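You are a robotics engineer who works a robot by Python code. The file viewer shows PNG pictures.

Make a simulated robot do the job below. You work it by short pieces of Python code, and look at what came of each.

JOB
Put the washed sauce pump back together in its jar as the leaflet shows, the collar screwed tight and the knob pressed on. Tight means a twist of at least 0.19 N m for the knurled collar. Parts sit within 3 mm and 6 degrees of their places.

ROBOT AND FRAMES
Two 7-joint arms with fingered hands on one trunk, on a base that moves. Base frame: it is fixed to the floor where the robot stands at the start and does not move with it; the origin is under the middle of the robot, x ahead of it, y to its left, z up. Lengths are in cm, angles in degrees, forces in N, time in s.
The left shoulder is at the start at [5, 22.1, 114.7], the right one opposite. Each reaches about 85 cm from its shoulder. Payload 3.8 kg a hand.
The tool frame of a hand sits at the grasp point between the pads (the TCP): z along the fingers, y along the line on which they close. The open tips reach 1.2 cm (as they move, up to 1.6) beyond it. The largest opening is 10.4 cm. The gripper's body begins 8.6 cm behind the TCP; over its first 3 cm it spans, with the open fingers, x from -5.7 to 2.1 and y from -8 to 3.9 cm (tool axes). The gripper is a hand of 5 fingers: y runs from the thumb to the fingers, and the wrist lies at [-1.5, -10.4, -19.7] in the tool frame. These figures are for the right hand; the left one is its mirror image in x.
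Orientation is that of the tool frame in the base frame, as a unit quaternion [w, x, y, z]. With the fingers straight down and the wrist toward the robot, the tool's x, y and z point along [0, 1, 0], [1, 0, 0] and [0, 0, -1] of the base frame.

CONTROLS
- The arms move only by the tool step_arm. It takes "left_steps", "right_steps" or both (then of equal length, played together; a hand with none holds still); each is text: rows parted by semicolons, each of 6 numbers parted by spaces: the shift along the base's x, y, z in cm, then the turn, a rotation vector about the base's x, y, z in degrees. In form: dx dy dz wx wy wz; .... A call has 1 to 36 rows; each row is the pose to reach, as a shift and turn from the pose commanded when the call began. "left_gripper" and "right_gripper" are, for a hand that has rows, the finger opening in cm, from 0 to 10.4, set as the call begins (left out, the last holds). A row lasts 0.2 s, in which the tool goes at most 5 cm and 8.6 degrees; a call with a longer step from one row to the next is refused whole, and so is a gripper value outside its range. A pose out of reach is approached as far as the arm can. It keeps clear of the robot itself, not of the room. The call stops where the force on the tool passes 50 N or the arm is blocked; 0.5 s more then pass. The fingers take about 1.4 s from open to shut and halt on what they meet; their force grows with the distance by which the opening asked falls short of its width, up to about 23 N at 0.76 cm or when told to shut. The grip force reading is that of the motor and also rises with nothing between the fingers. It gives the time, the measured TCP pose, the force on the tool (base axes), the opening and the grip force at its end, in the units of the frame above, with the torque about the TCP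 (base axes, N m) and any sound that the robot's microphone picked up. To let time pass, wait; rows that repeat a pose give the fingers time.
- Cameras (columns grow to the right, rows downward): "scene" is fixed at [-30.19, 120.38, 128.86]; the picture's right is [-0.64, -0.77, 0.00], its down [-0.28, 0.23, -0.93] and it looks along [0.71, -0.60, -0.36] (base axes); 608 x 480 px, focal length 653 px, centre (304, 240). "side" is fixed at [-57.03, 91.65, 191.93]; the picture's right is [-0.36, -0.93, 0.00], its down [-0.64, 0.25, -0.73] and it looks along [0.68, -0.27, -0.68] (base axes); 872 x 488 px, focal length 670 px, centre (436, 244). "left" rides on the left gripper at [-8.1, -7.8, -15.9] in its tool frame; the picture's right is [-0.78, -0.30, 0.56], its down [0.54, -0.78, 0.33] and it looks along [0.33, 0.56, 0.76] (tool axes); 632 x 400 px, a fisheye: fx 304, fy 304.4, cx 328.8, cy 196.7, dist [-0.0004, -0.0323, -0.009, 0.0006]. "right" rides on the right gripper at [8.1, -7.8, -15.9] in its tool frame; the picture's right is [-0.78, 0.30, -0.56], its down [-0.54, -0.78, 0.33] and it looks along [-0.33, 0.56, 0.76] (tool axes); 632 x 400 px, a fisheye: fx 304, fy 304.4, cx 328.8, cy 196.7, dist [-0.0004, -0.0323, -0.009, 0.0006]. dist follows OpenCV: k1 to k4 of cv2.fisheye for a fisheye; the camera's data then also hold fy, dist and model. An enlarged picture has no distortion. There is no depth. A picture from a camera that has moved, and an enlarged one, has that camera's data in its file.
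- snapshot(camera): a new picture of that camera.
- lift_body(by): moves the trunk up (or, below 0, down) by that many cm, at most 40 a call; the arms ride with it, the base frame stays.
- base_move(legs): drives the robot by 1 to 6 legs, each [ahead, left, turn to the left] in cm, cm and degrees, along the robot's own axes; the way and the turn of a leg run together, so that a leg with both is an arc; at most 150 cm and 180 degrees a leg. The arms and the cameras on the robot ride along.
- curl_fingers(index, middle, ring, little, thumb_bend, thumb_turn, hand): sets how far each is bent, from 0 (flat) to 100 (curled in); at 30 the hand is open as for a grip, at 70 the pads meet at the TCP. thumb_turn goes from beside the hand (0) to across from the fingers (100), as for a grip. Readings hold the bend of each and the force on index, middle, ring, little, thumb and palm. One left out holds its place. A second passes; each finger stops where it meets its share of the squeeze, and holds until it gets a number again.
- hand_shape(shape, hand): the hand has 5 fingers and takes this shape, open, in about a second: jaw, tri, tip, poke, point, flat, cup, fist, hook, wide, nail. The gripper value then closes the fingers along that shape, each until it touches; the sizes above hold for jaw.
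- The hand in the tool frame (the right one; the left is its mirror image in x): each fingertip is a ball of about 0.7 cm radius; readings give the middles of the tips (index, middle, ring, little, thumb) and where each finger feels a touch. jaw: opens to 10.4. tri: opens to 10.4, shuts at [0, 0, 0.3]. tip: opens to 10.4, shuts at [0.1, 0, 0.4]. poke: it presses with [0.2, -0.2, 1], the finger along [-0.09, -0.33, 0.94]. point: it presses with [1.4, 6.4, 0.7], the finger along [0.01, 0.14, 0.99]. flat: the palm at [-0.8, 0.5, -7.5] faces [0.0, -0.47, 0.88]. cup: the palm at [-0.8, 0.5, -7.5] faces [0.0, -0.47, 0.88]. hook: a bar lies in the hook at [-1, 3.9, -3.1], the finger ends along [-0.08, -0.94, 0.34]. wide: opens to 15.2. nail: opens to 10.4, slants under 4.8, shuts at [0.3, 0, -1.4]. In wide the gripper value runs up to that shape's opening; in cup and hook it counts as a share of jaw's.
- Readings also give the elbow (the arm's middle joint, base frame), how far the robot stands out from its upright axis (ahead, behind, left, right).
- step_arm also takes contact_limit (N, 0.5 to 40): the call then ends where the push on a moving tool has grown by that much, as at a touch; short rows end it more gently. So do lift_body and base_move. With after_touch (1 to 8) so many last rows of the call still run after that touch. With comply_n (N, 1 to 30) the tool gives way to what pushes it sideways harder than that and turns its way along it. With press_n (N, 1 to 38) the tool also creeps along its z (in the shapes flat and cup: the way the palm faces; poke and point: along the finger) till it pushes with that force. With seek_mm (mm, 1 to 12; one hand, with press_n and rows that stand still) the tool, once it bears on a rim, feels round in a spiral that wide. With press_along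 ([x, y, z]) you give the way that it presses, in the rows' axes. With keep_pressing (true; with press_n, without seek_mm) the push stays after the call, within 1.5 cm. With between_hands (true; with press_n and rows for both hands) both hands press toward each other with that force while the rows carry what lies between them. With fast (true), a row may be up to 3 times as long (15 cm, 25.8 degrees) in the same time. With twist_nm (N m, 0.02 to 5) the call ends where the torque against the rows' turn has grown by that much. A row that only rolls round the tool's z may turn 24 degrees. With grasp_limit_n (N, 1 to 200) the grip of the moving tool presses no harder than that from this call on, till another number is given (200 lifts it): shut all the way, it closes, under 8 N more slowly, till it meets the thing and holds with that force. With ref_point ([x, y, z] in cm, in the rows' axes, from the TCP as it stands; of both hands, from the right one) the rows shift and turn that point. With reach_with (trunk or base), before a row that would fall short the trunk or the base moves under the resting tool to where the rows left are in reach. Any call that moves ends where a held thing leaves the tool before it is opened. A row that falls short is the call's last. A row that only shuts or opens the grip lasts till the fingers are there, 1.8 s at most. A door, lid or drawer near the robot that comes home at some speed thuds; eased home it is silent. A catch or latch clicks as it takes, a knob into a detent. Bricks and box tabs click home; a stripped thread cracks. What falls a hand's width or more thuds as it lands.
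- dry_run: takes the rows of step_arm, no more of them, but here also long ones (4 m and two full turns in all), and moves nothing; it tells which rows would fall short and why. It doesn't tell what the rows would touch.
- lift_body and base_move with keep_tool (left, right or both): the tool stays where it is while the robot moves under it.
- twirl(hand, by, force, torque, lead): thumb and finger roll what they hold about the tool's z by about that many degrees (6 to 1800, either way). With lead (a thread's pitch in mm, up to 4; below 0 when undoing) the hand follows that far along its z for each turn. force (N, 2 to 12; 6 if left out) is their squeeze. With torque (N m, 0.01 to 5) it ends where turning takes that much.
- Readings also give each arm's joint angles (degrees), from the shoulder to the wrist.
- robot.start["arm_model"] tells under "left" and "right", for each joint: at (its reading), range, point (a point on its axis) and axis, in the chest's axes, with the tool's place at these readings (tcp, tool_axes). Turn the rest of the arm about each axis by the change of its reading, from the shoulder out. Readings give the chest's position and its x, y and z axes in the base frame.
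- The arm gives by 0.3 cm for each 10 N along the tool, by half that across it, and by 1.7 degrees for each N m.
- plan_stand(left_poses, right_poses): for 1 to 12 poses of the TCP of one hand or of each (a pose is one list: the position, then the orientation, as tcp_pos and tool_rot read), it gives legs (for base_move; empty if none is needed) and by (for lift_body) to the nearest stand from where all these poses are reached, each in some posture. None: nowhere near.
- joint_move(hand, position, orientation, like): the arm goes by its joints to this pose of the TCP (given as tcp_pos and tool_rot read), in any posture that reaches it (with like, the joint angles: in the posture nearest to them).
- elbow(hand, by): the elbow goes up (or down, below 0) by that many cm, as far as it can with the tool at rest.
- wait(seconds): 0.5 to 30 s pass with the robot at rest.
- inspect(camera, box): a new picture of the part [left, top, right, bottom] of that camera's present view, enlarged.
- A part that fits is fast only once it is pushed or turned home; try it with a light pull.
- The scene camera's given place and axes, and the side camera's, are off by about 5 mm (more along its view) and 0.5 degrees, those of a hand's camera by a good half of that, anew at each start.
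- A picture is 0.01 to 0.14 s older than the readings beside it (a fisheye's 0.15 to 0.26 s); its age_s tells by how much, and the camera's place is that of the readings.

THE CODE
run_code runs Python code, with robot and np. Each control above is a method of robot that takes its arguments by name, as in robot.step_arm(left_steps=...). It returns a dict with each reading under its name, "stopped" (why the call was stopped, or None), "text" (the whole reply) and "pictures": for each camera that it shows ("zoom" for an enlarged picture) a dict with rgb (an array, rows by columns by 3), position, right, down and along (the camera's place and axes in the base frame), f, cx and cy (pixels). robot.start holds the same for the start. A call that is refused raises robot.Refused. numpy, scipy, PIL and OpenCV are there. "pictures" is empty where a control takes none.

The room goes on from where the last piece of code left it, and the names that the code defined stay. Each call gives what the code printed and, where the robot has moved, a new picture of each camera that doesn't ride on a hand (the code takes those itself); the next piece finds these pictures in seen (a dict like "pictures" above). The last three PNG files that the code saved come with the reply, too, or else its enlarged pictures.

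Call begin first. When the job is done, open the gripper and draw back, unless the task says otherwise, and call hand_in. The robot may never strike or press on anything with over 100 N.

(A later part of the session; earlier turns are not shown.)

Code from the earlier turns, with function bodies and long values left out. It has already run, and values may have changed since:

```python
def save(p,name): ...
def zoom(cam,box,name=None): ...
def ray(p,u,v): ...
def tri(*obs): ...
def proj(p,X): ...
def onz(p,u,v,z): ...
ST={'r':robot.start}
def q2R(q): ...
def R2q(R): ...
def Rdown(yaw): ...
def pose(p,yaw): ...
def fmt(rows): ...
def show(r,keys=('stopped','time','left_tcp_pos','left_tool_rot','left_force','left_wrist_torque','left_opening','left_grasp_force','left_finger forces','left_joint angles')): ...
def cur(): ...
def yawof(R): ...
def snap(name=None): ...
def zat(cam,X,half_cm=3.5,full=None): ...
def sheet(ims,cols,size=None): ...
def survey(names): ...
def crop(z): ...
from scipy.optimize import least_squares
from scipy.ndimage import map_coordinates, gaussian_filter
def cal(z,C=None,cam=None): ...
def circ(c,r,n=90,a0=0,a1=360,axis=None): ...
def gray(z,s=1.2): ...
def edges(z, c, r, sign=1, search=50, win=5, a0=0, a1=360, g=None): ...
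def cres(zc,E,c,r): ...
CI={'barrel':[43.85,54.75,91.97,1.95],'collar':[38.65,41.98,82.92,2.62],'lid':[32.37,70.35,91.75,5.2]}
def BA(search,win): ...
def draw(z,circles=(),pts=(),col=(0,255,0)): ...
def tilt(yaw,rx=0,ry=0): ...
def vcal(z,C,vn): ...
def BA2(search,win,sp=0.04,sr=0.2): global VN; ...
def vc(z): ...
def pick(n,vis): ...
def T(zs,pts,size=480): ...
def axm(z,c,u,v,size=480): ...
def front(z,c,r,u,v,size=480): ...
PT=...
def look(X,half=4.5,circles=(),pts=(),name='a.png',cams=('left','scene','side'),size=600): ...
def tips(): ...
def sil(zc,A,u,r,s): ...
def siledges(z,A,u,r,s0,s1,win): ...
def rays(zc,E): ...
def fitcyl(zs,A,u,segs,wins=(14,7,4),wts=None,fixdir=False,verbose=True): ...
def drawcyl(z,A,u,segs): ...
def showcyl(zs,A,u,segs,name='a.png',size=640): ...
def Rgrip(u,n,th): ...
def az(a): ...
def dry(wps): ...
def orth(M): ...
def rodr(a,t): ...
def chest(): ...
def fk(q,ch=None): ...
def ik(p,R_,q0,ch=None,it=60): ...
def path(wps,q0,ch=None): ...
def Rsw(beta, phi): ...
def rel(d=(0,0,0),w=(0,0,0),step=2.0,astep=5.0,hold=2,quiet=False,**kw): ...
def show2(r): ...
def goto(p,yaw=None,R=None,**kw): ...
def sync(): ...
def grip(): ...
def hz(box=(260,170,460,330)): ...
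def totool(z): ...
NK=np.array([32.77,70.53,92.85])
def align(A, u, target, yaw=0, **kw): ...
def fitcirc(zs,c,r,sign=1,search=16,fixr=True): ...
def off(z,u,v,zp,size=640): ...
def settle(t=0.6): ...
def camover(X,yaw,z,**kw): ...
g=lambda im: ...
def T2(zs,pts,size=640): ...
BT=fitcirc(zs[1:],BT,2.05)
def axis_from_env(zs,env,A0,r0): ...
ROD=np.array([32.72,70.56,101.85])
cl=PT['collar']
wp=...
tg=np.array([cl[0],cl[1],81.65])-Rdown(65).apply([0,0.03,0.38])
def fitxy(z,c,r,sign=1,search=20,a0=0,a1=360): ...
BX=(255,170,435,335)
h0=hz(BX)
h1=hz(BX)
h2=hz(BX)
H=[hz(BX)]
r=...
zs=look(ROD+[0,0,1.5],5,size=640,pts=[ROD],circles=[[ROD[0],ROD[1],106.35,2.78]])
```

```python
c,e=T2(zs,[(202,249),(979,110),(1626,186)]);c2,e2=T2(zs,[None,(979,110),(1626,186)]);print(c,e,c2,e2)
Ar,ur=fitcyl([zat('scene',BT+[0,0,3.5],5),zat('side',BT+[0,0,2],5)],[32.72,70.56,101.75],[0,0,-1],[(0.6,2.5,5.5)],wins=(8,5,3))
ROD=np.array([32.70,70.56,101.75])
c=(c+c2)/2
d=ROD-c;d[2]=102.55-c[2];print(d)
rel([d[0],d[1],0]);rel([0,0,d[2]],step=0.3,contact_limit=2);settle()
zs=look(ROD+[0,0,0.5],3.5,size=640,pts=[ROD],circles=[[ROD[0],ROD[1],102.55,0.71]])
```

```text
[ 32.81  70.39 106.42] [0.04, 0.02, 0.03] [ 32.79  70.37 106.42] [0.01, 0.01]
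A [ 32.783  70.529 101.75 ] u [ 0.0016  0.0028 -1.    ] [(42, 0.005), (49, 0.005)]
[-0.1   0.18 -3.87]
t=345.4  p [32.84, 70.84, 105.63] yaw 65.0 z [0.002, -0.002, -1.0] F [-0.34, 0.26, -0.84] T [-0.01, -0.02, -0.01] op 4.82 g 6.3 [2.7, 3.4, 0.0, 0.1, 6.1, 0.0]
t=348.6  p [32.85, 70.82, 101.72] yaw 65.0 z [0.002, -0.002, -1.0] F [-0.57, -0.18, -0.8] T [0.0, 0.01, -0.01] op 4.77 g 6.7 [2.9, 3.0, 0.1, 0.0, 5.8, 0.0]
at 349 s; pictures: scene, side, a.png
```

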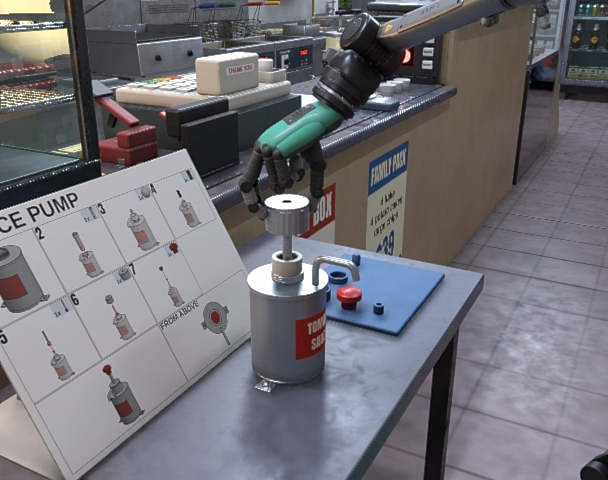

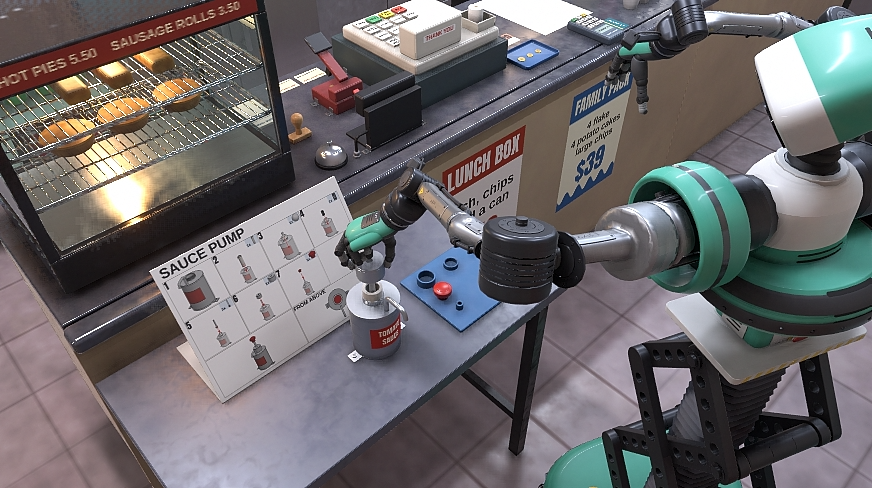

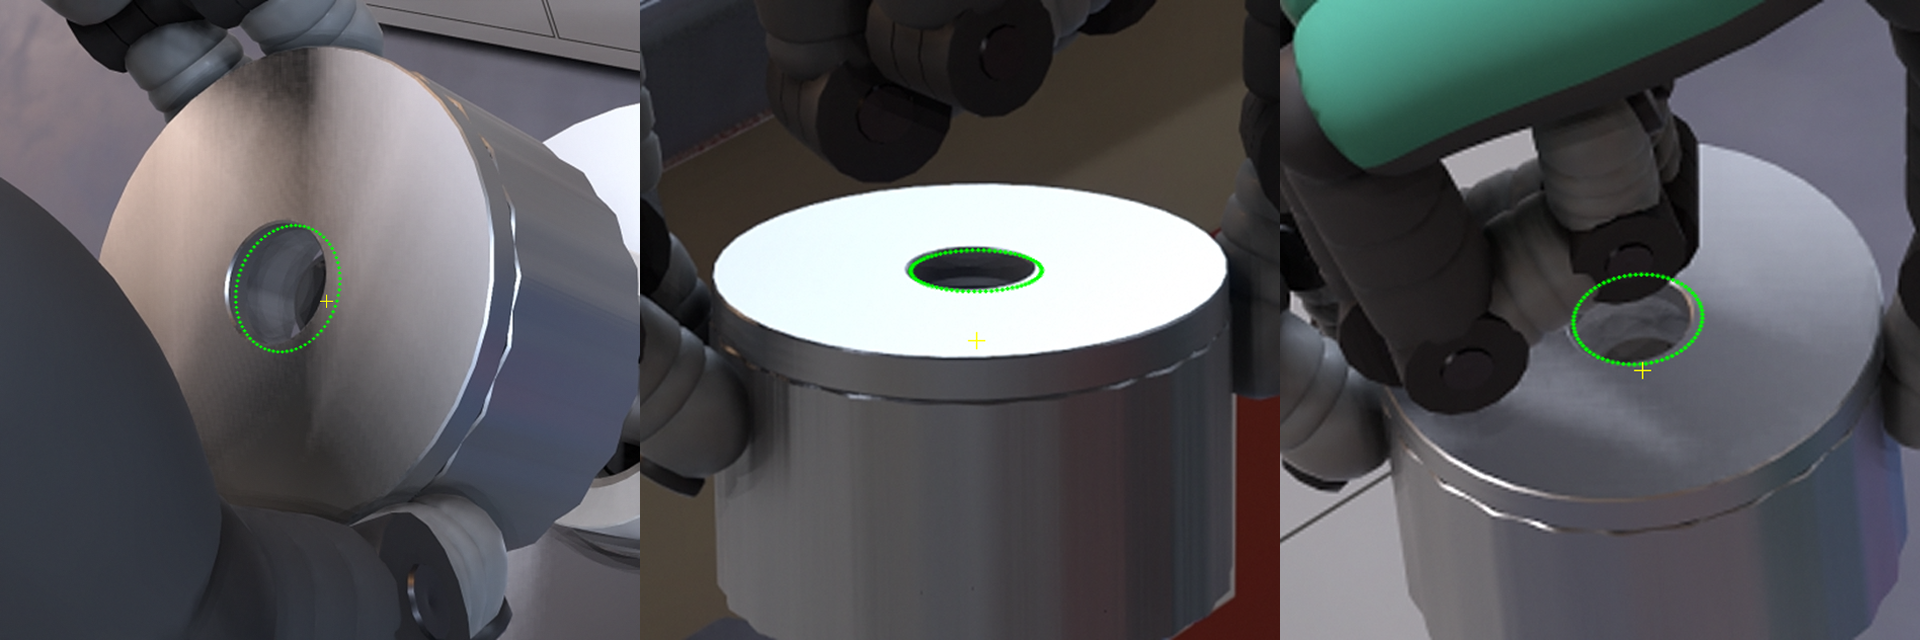

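```python
c,e=T2(zs,[None,(971,268),(1632,315)]);print(c,e)
d=np.array([32.76,70.54,0])-c;d[2]=0
r=rel(d+[0,0,-1.4],step=0.15,contact_limit=2)
if not r['stopped']: r=rel([0,0,-2.2],step=0.3,contact_limit=2)
settle();grip()
zs=look(NK+[0,0,5],5.5,size=640,circles=[[NK[0],NK[1],c[2]-3.6,2.78]])
```

```text
[ 32.74  70.6  102.58] [0.01, 0.01]
t=351.8  p [32.94, 70.74, 100.36] yaw 65.0 z [0.002, -0.002, -1.0] F [0.05, -0.54, -0.37] T [0.0, 0.0, -0.02] op 4.82 g 6.1 [3.2, 2.8, 0.0, 0.0, 5.9, 0.0]
t=354.0  p [32.87, 70.77, 98.13] yaw 65.0 z [-0.0, -0.002, -1.0] F [0.36, 0.39, -0.43] T [-0.03, 0.01, -0.03] op 4.81 g 5.2 [3.1, 2.7, 0.0, 0.1, 5.7, 0.0]
tips [[-0.87, 2.88, 0.42], [0.84, 3.15, 0.41], [2.51, -0.51, -6.43], [3.71, -0.54, -7.06], [-0.01, -3.35, 0.33]] touch [[-0.68, 2.56, 0.42], [0.76, 2.61, 0.43], None, None, [-0.08, -2.88, 0.34]] bend [53.0, 51.0, 100.0, 100.0, 51.0, 100.0]
at 355 s; pictures: scene, side, a.png
```

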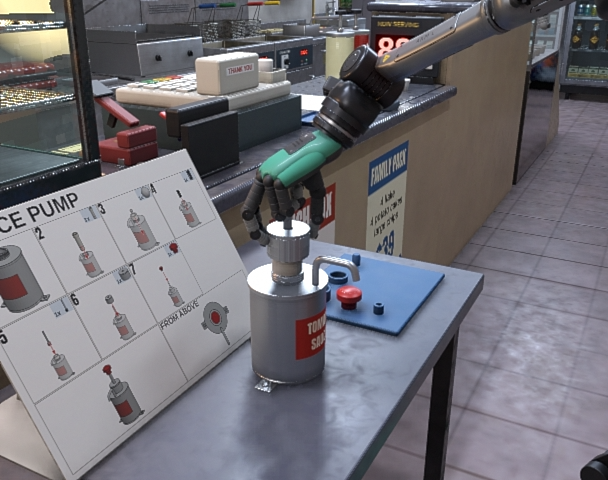

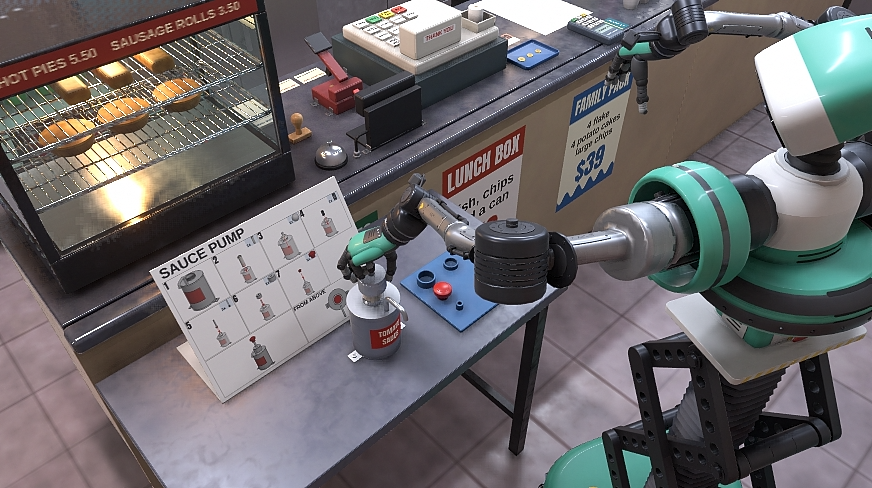

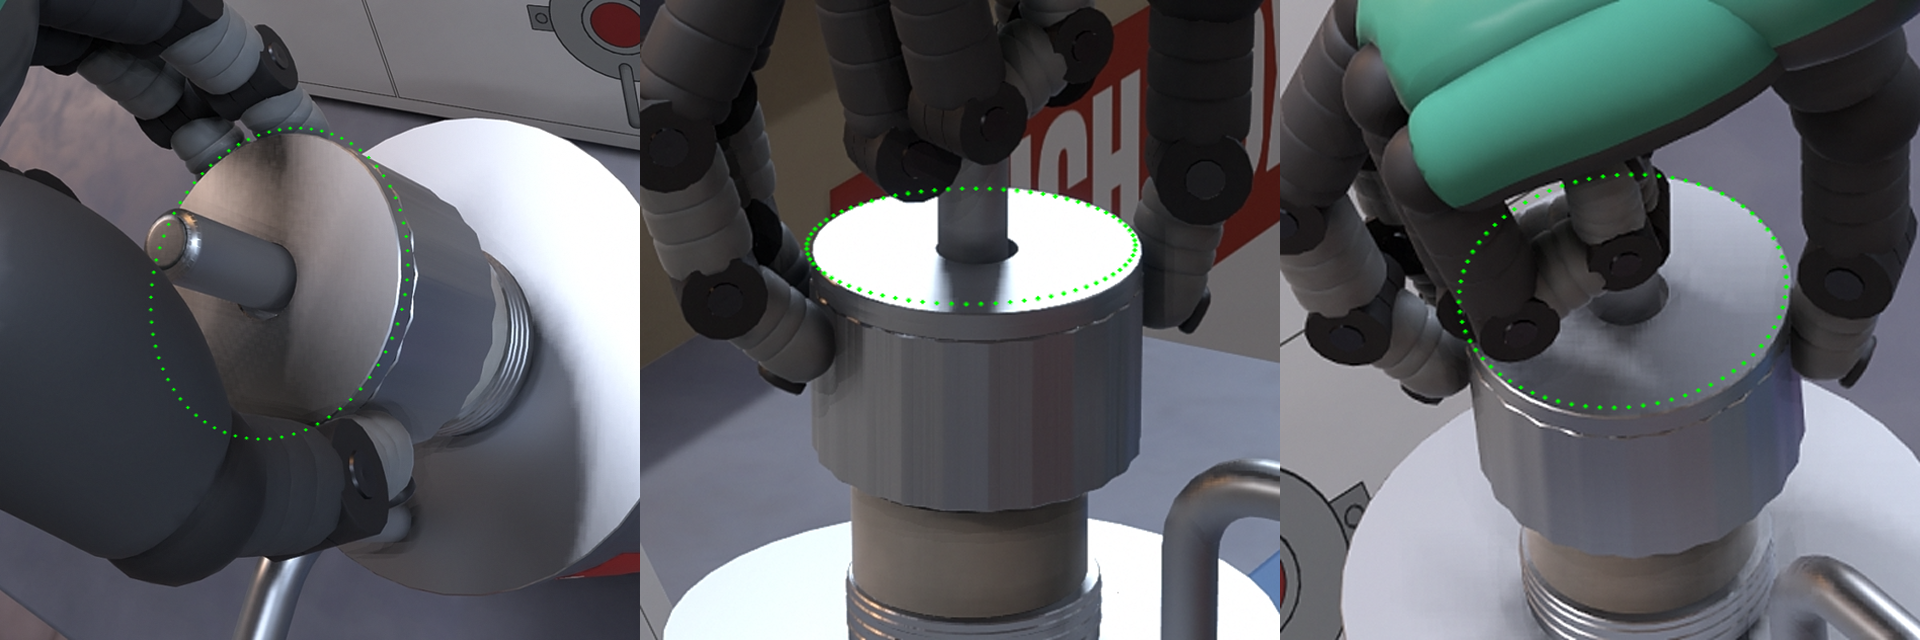

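```python
def edges2(z,c,n_,r,win,a0=0,a1=360,thr=6):
    zc=cal(z);g=gaussian_filter(z['rgb'].astype(float),(1,1,0))
    uv=proj(zc,circ(c,r,90,a0,a1,axis=n_));uv3=proj(zc,circ(c,r,90,a0+1,a1+1,axis=n_))
    t=uv3-uv;n=np.stack([t[:,1],-t[:,0]],1);n/=np.linalg.norm(n,axis=1)[:,None]
    S=lambda P:np.stack([map_coordinates(g[...,k],[P[...,1],P[...,0]],order=1,mode='nearest') for k in range(3)],-1)
    k=np.arange(-win,win+.01,.25);P=uv[:,None]+k[None,:,None]*n[:,None]
    s=np.linalg.norm(S(P+n[:,None])-S(P-n[:,None]),axis=-1);j=s.argmax(1);ok=(s.max(1)>thr)&(j>0)&(j<len(k)-1)
    return P[np.arange(len(uv)),j][ok]
def fitdisc(zs,c,r,wins=(9,5,3),wts=None):
    x=np.r_[c,0,0]
    for win in wins:
        D=[(cal(z),edges2(z,x[:3],[x[3],x[4],1],r,win)) for z in zs]
        def f(x,split=False):
            out=[];P=circ(x[:3],r,360,axis=[x[3],x[4],1])
            for i,(zc,E) in enumerate(D):
                uv=proj(zc,P);j=np.linalg.norm(E[:,None]-uv[None],axis=2).argmin(1);t=uv[(j+1)%360]-uv[j-1];t/=np.linalg.norm(t,axis=1)[:,None]
                e=E-uv[j];out.append((e[:,0]*t[:,1]-e[:,1]*t[:,0])*np.linalg.norm(x[:3]-zc['position'])/zc['f']*(wts[i] if wts else 1))
            return out if split else np.concatenate(out)
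        x=least_squares(f,x,loss='cauchy',f_scale=0.015 if win<6 else 0.05,x_scale=[1,1,1,.3,.3]).x
    print('disc',x[:3].round(3),'tilt deg',np.degrees(x[3:]).round(2),[(len(e),round(float(np.median(np.abs(e))),3)) for e in f(x,True)])
    n=np.array([x[3],x[4],1]);return x[:3],n/np.linalg.norm(n)
c,n=fitdisc(zs[1:],[32.68,70.5,98.95],2.78)
c3,n3=fitdisc(zs,c,2.78,wts=[0.4,1,1])
showcyl(zs,c,-n,[(2.78,0,3.45)])
```

```text
disc [32.651 70.496 98.938] tilt deg [-1.9   0.87] [(80, 0.005), (70, 0.016)]
disc [32.627 70.513 98.952] tilt deg [-1.95  0.92] [(51, 0.007), (80, 0.005), (70, 0.014)]
at 355 s; pictures: a.png
```

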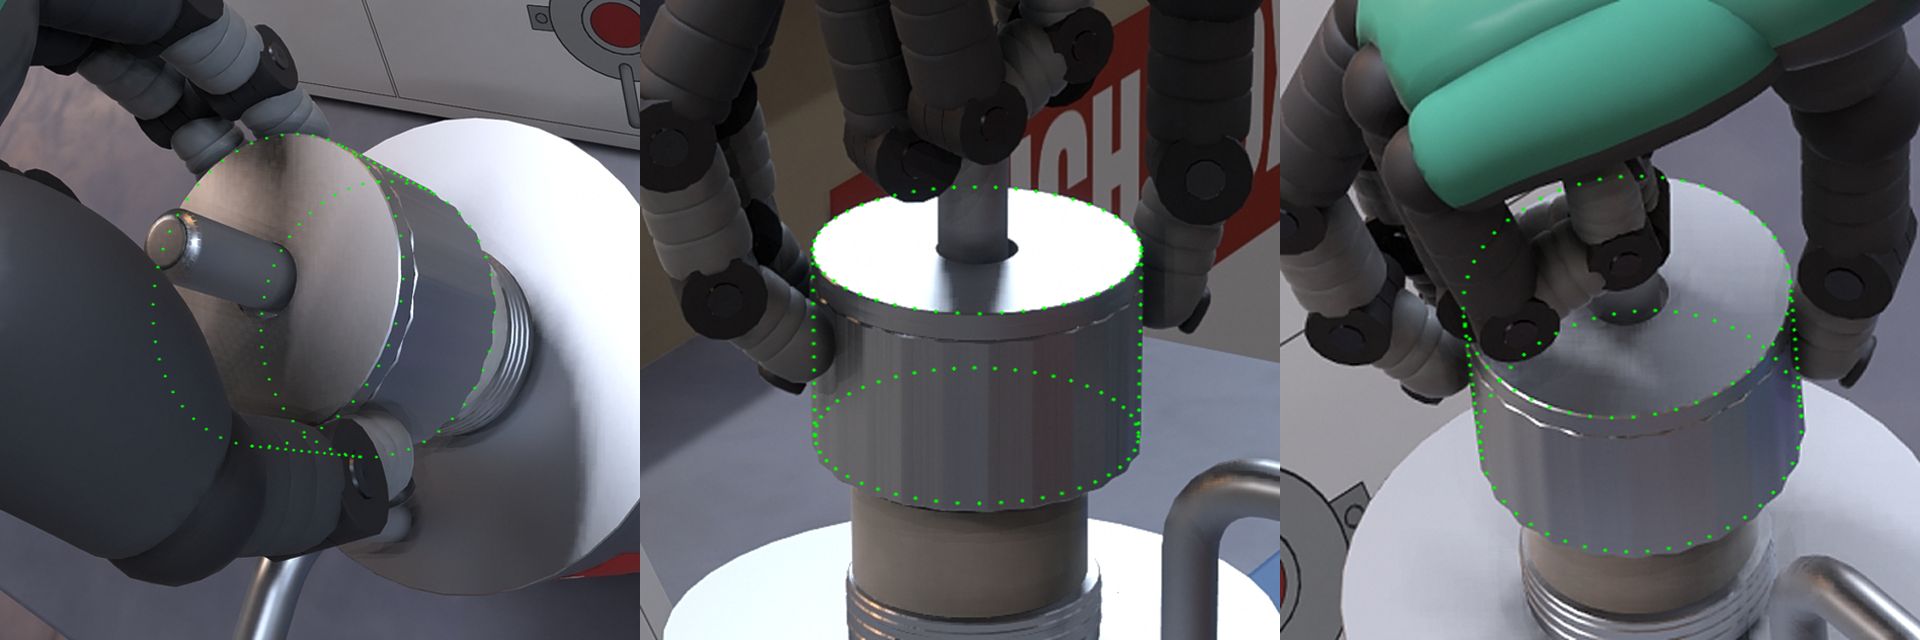

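```python
align(c,-n,[32.79,70.54,98.9],yaw=8,step=0.3,astep=2);settle()
zs=look(NK+[0,0,5],5.5,size=640);c,n=fitdisc(zs[1:],[32.79,70.54,98.9],2.78)
d=np.array([32.79,70.54,0])-c;d[2]=-0.2
r=rel(d,step=0.1,contact_limit=2)
if not r['stopped']: r=rel([0,0,-1.6],step=0.25,contact_limit=2)
if not r['stopped']: r=rel([0,0,-1.6],step=0.1,contact_limit=2)
show2(settle());grip()
zs=look(NK+[0,0,3],5.5,size=640);c,n=fitdisc(zs[1:],[32.79,70.54,cur()[0][2]+0.8],2.78)
```

```text
t=356.7  p [32.78, 70.92, 98.05] yaw 73.0 z [-0.028, 0.012, -1.0] F [0.23, -0.08, -0.65] T [0.01, -0.03, 0.0] op 4.81 g 6.0 [3.0, 2.6, 0.0, 0.0, 5.7, 0.1]
disc [32.705 70.59  98.917] tilt deg [-0.32  0.09] [(84, 0.005), (69, 0.012)]
t=358.5  p [32.95, 70.87, 97.85] yaw 73.0 z [-0.028, 0.012, -1.0] F [-0.36, 0.25, -1.09] T [0.02, 0.0, 0.01] op 4.81 g 5.6 [3.0, 2.7, 0.0, 0.0, 5.6, 0.0]
t=360.5  p [33.11, 70.77, 96.29] yaw 73.0 z [-0.029, 0.01, -1.0] F [-0.15, -0.1, -0.79] T [-0.01, -0.04, 0.0] op 4.82 g 6.0 [2.5, 3.4, 0.1, 0.1, 6.0, 0.0]
t=363.0 STOP stopped in row 10 (left hand): the force on the tool changed by as much as was asked; the commanded pose now lies on the row's line, as far along as the tool got p [32.97, 70.84, 95.53] yaw 73.0 z [-0.029, 0.01, -1.0] F [-0.7, 0.1, -0.8] T [-0.02, 0.0, -0.04] op 4.81 g 5.5 [2.5, 3.2, 0.0, 0.0, 6.2, 0.0]
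t=363.6  p [32.98, 70.84, 95.53] yaw 73.0 z [-0.029, 0.01, -1.0] F [-1.08, -0.64, -1.56] T [0.0, 0.01, -0.05] op 4.82 g 6.0 [2.7, 2.6, 0.0, 0.0, 6.2, 0.0]
tips [[-0.94, 2.88, 0.4], [0.84, 3.15, 0.41], [2.51, -0.51, -6.43], [3.71, -0.54, -7.06], [-0.01, -3.35, 0.33]] touch [[-0.73, 2.51, 0.4], [0.83, 2.61, 0.4], None, None, [-0.05, -2.89, 0.22]] bend [53.0, 51.0, 100.0, 100.0, 50.0, 100.0]
disc [32.77  70.527 96.348] tilt deg [ 0.05 -0.03] [(81, 0.005), (68, 0.014)]
at 364 s; pictures: scene, side, a.png
```

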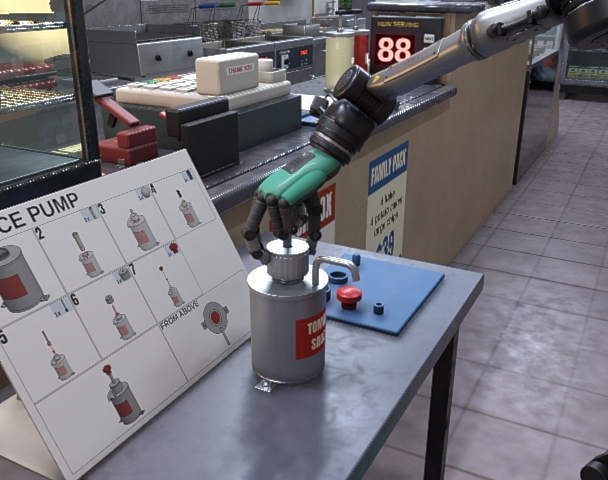

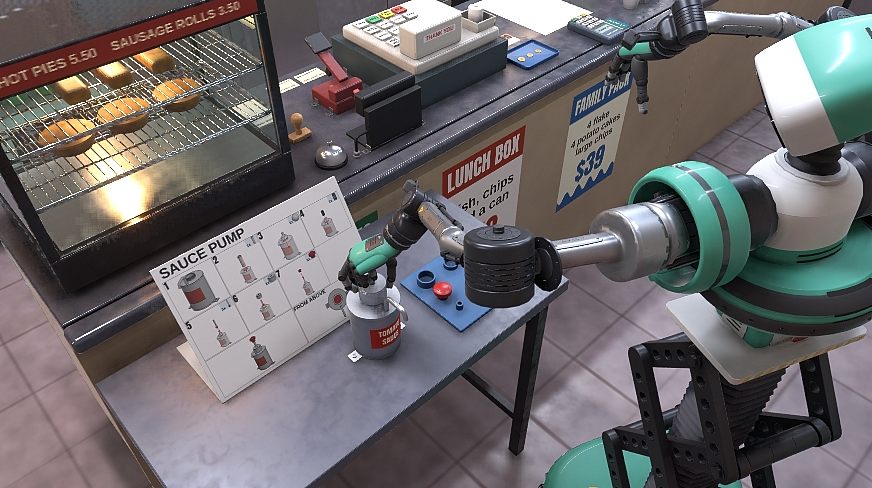

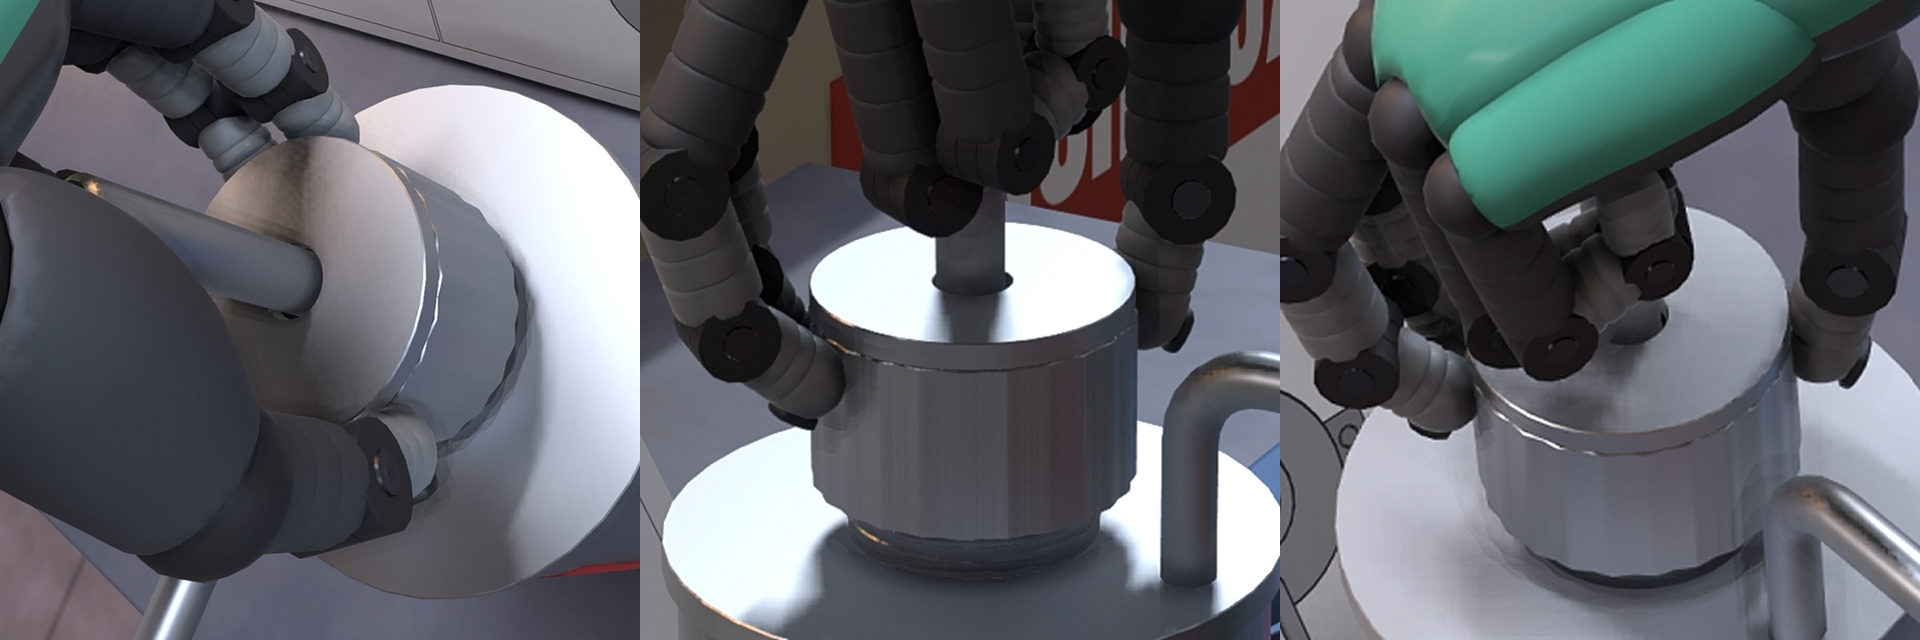

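```python
def ctop(zg):
    z=zat('scene',NK+[0,0,2.5],4.5);z=crop(z)
    best=None
    zc=cal(z);E=edges(z,[NK[0],NK[1],zg],2.78,1,24,5)
    s=least_squares(lambda x:cres(zc,E,[NK[0],NK[1],x[0]],2.78),[zg],loss='cauchy',f_scale=0.03)
    return round(float(s.x[0]),3),z
def regrip(ztop,yaw=150,force=12):
    rel(left_gripper=6.9,quiet=True);sync()
    p=np.array([NK[0],NK[1],max(ztop-0.6,94.95)])-Rdown(yaw).apply([-0.02,0.03,0])
    r=goto(p,yaw,astep=7,hold=3,quiet=True)
    if r['stopped']: show2(r);return r
    goto(p,yaw,quiet=True)
    r=rel(left_gripper=0,grasp_limit_n=force,hold=4);return r
def turn(a,tw,dz=0,astep=5):
    return rel([0,0,dz],[0,0,-a],astep=astep,twist_nm=tw,hold=2)
ZT=96.35
r=regrip(ZT);grip();print(r['left_joint angles'])
zs=look(NK+[0,0,4],7,size=640,name='b.png')
```

```text
t=372.3  p [32.89, 70.35, 95.66] yaw 150.0 z [0.0, -0.004, -1.0] F [-0.41, -0.07, 0.06] T [-0.03, -0.05, 0.01] op 4.99 g 12.4 [5.3, 5.5, 0.0, 0.0, 10.3, 0.1]
tips [[-0.94, 3.48, 0.41], [0.77, 3.38, 0.36], [2.58, -0.53, -6.41], [3.56, -0.7, -6.98], [-0.02, -2.89, 0.35]] touch [[-0.77, 2.99, 0.44], [0.68, 2.99, 0.32], None, None, [-0.11, -2.4, 0.35]] bend [48.0, 49.0, 100.0, 100.0, 53.0, 100.0]
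[48.2, 72.2, -48.4, 73.0, 57.4, -115.5, 142.6]
at 372 s; pictures: scene, side, b.png
```

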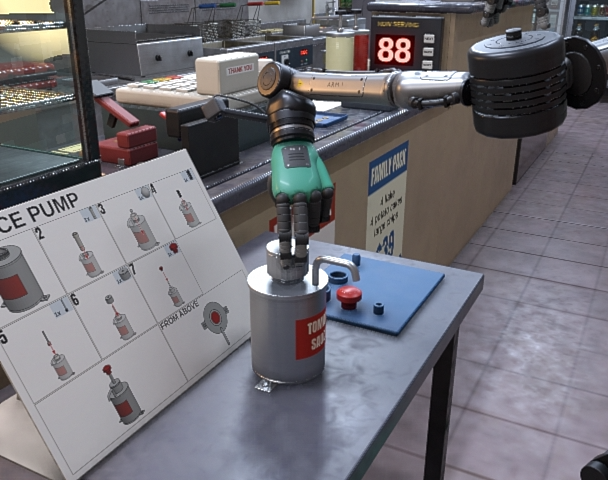

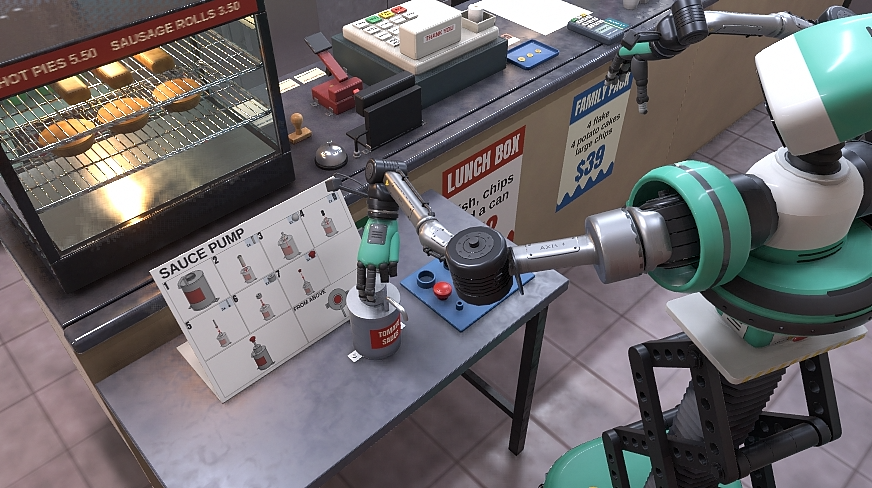

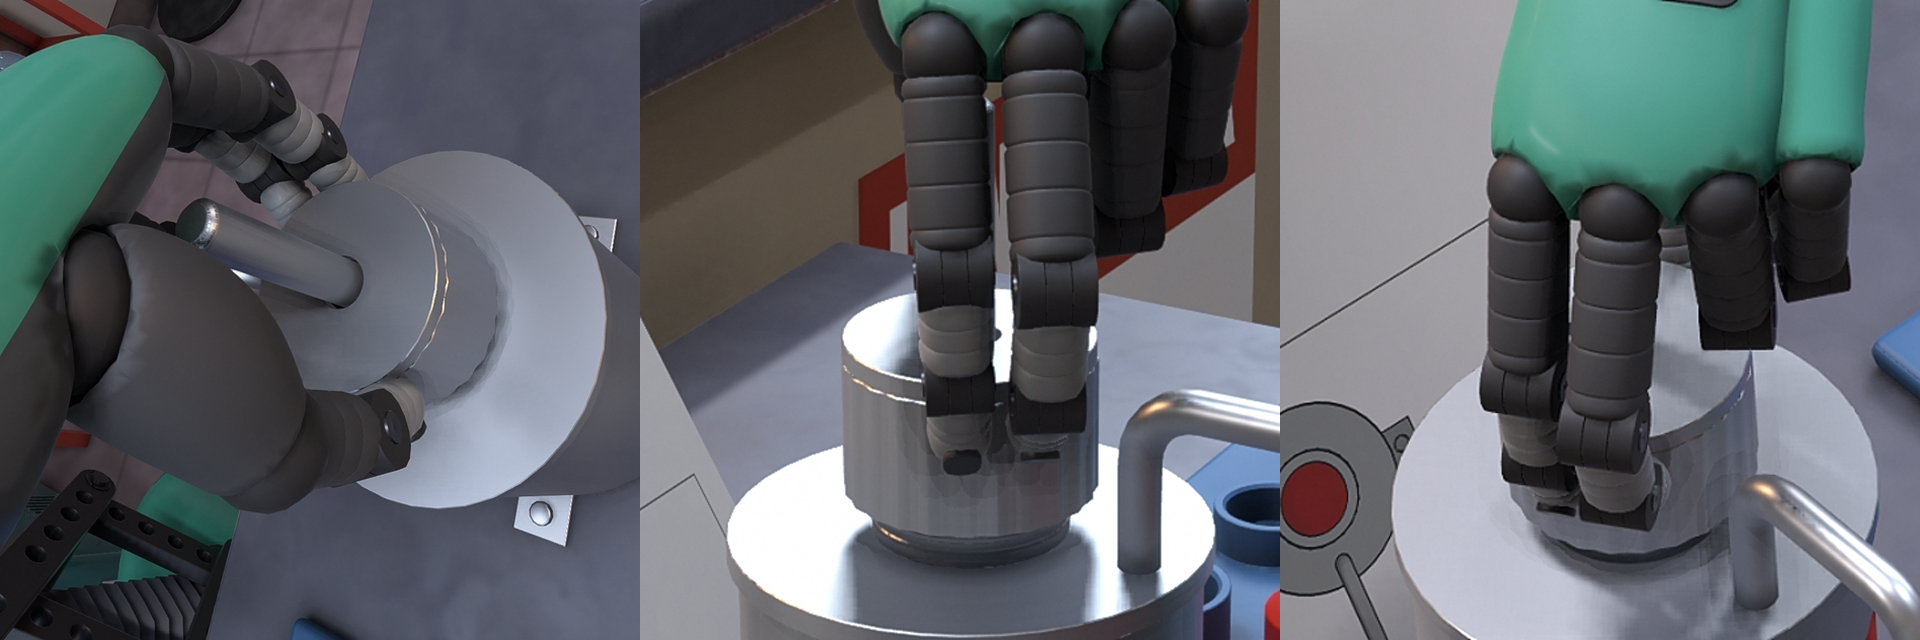

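```python
r=turn(85,0.12,dz=-0.06);settle();grip();print(r['left_joint angles'])
ZT,z=ctop(ZT);print(ZT)
zs=look(NK+[0,0,3],5.5,size=640)
```

```text
t=376.2  p [32.62, 70.47, 95.56] yaw 65.0 z [-0.011, -0.004, -1.0] F [-4.96, 1.31, 0.34] T [-0.03, 0.03, 0.06] op 4.93 g 11.8 [4.8, 5.7, 0.0, 0.0, 12.2, 0.0]
tips [[-0.81, 3.48, 0.38], [0.97, 3.41, 0.31], [2.49, -0.41, -6.55], [3.72, -0.61, -7.13], [0.1, -3.0, 0.28]] touch [[-0.78, 3.05, 0.27], [0.91, 2.87, 0.39], None, None, [-0.05, -2.44, 0.25]] bend [49.0, 50.0, 100.0, 100.0, 53.0, 100.0]
[36.1, 106.8, -59.1, 108.1, 54.3, -56.3, 91.3]
96.276
at 377 s; pictures: scene, side, a.png
```

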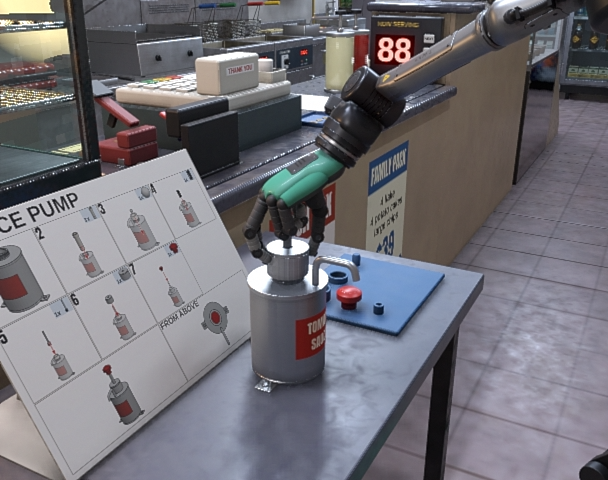

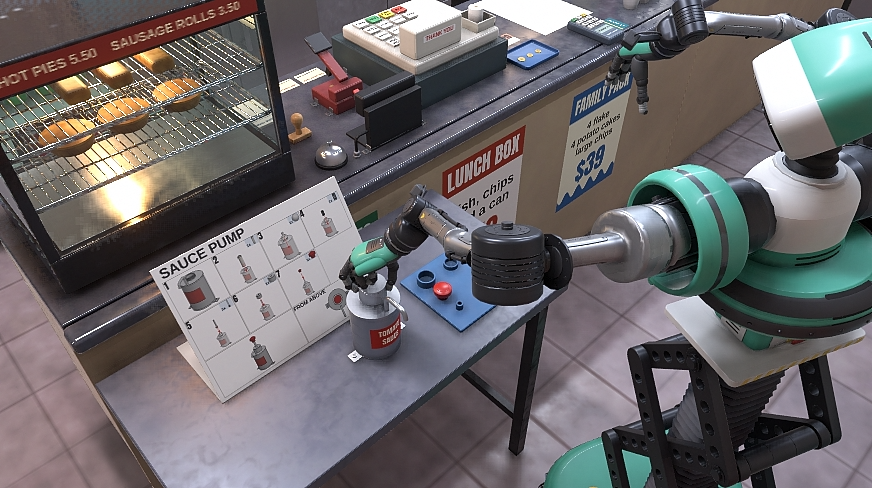

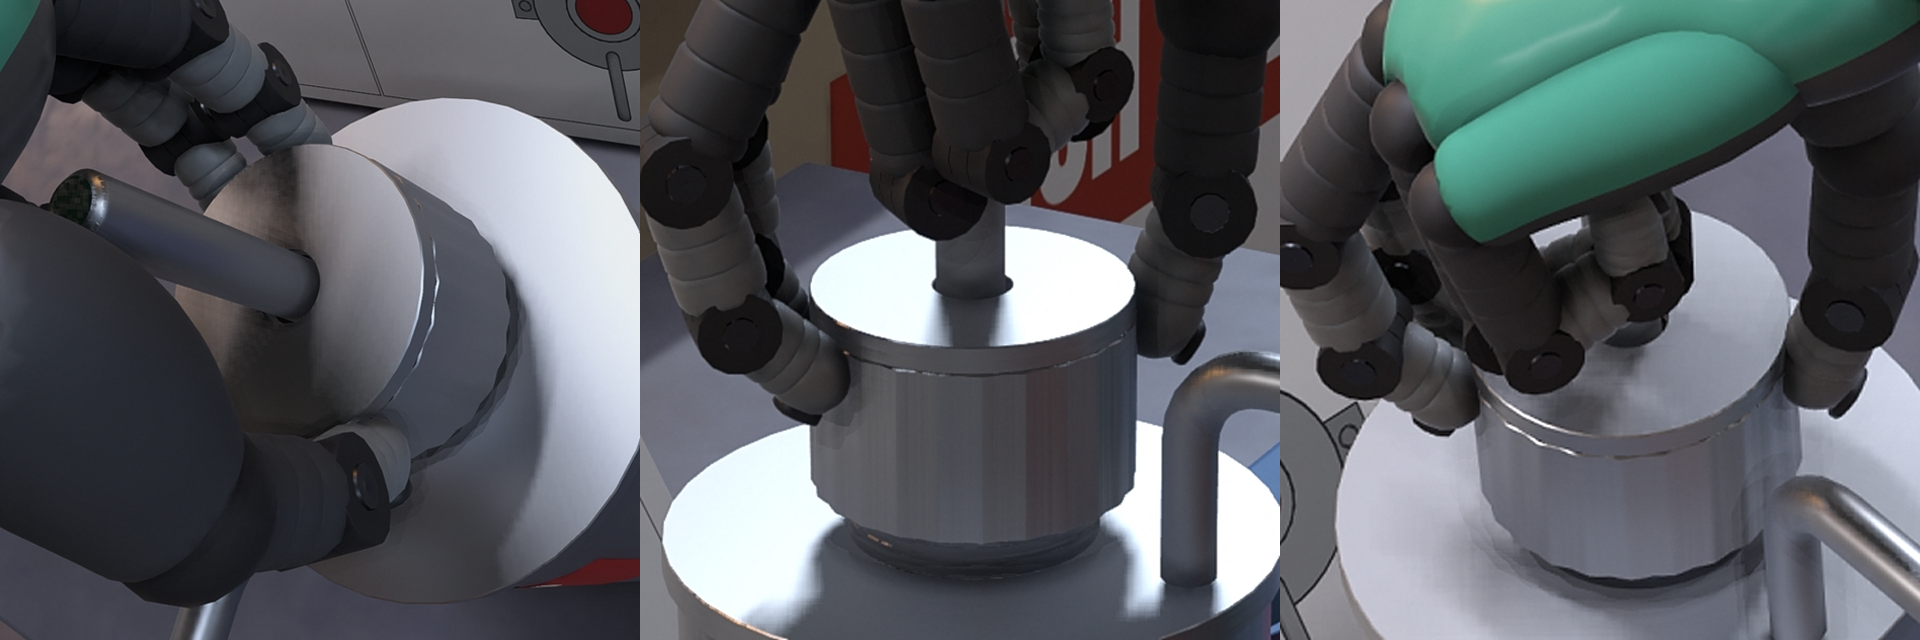

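```python
def center_tool():
    t=np.array(ST['r']['left_fingertips'])[[0,1,4]];
    cy=(t[0,1]+t[1,1])/4+t[2,1]/2+0.06
    return np.array([(t[0,0]+t[1,0])/4+t[2,0]/2+np.clip((t[1,1]-t[0,1])*1.2,-0.15,0.15),cy,0])
def turn(a,tw,dz=0,astep=5):
    c=cur()[1].apply(center_tool());c[2]=0
    n=int(np.ceil(abs(a)/astep));rows=[[0,0,dz*(i+1)/n,0,0,-a*(i+1)/n] for i in range(n)];rows+=[rows[-1]]*2
    r=robot.step_arm(left_steps=fmt(rows),twist_nm=tw,ref_point=[float(x) for x in c]);show2(r);sync();return r
LOG=[]
def stroke(tw=0.12,a=80,force=12):
    global ZT
    r=regrip(ZT,143,force)
    if r['stopped']: return r
    print('   centre',center_tool().round(2),'j6',r['left_joint angles'][5])
    r=turn(a,tw,dz=-0.3*a/360)
    if yawof(cur()[1])<95:
        ZT,z=ctop(ZT-0.07);print('   top',ZT)
    LOG.append((ZT,r['stopped']));return r
for i in range(5):
    r=stroke()
    if r['stopped'] or np.linalg.norm(r['left_force'])>12: break
zs=look(NK+[0,0,3],5.5,size=640)
```

```text
t=387.1  p [32.98, 70.46, 95.7] yaw 143.2 z [-0.0, 0.009, -1.0] F [-0.4, 0.08, -0.04] T [-0.02, -0.01, -0.03] op 4.99 g 12.1 [5.2, 5.8, 0.0, 0.1, 10.8, 0.0]
   centre [-0.15  0.38  0.  ] j6 -114.6
t=390.8  p [32.54, 70.41, 95.65] yaw 62.9 z [0.001, 0.004, -1.0] F [0.22, -0.52, -0.04] T [0.04, -0.02, 0.01] op 4.9 g 12.5 [5.0, 5.1, 0.1, 0.1, 11.8, 0.0]
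   top 96.208
t=399.3  p [32.67, 70.5, 95.51] yaw 143.0 z [0.003, 0.004, -1.0] F [-0.55, 0.23, -0.22] T [0.0, 0.0, -0.02] op 4.88 g 11.6 [6.5, 5.1, 0.1, 0.0, 10.9, 0.0]
   centre [-0.11  0.12  0.  ] j6 -113.9
t=403.0  p [32.39, 70.69, 95.48] yaw 63.2 z [0.0, 0.002, -1.0] F [0.67, 2.37, 0.0] T [0.0, 0.02, 0.04] op 4.85 g 12.0 [7.1, 5.8, 0.0, 0.0, 10.4, 0.0]
   top 96.142
t=411.4  p [32.76, 70.59, 95.49] yaw 143.2 z [0.0, -0.004, -1.0] F [-1.06, 0.6, -0.05] T [0.01, 0.01, 0.03] op 4.95 g 12.0 [6.0, 6.5, 0.1, 0.1, 9.8, 0.0]
   centre [-0.1   0.14  0.  ] j6 -114.5
t=415.1  p [32.68, 70.68, 95.51] yaw 62.8 z [-0.001, -0.004, -1.0] F [-2.25, 0.93, 0.0] T [0.02, 0.0, 0.03] op 4.85 g 11.8 [5.6, 6.7, 0.0, 0.1, 11.5, 0.0]
   top 96.075
t=423.0  p [32.61, 70.68, 95.43] yaw 143.0 z [-0.003, 0.001, -1.0] F [-0.62, 0.36, 0.18] T [0.0, 0.03, -0.01] op 4.84 g 12.4 [5.8, 6.1, 0.1, 0.1, 10.4, 0.0]
   centre [-0.03  0.04  0.  ] j6 -113.5
t=426.7  p [32.5, 70.73, 95.27] yaw 63.0 z [-0.004, 0.001, -1.0] F [-0.19, 3.54, -0.27] T [0.05, 0.0, 0.09] op 4.84 g 12.4 [6.5, 7.3, 0.0, 0.0, 10.5, 0.0]
   top 96.009
t=435.2  p [32.82, 70.67, 95.32] yaw 142.7 z [0.0, 0.004, -1.0] F [-0.66, 0.88, -0.13] T [0.04, 0.04, -0.03] op 4.94 g 11.8 [6.4, 5.9, 0.1, 0.0, 10.1, 0.0]
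   centre [0.12 0.15 0.  ] j6 -114.3
t=438.9  p [32.57, 70.6, 95.27] yaw 63.3 z [-0.003, 0.005, -1.0] F [-1.44, 5.41, -0.02] T [-0.01, 0.02, 0.04] op 4.83 g 11.8 [7.0, 7.4, 0.0, 0.0, 9.8, 0.0]
   top 95.942
at 439 s; pictures: scene, side, a.png
```

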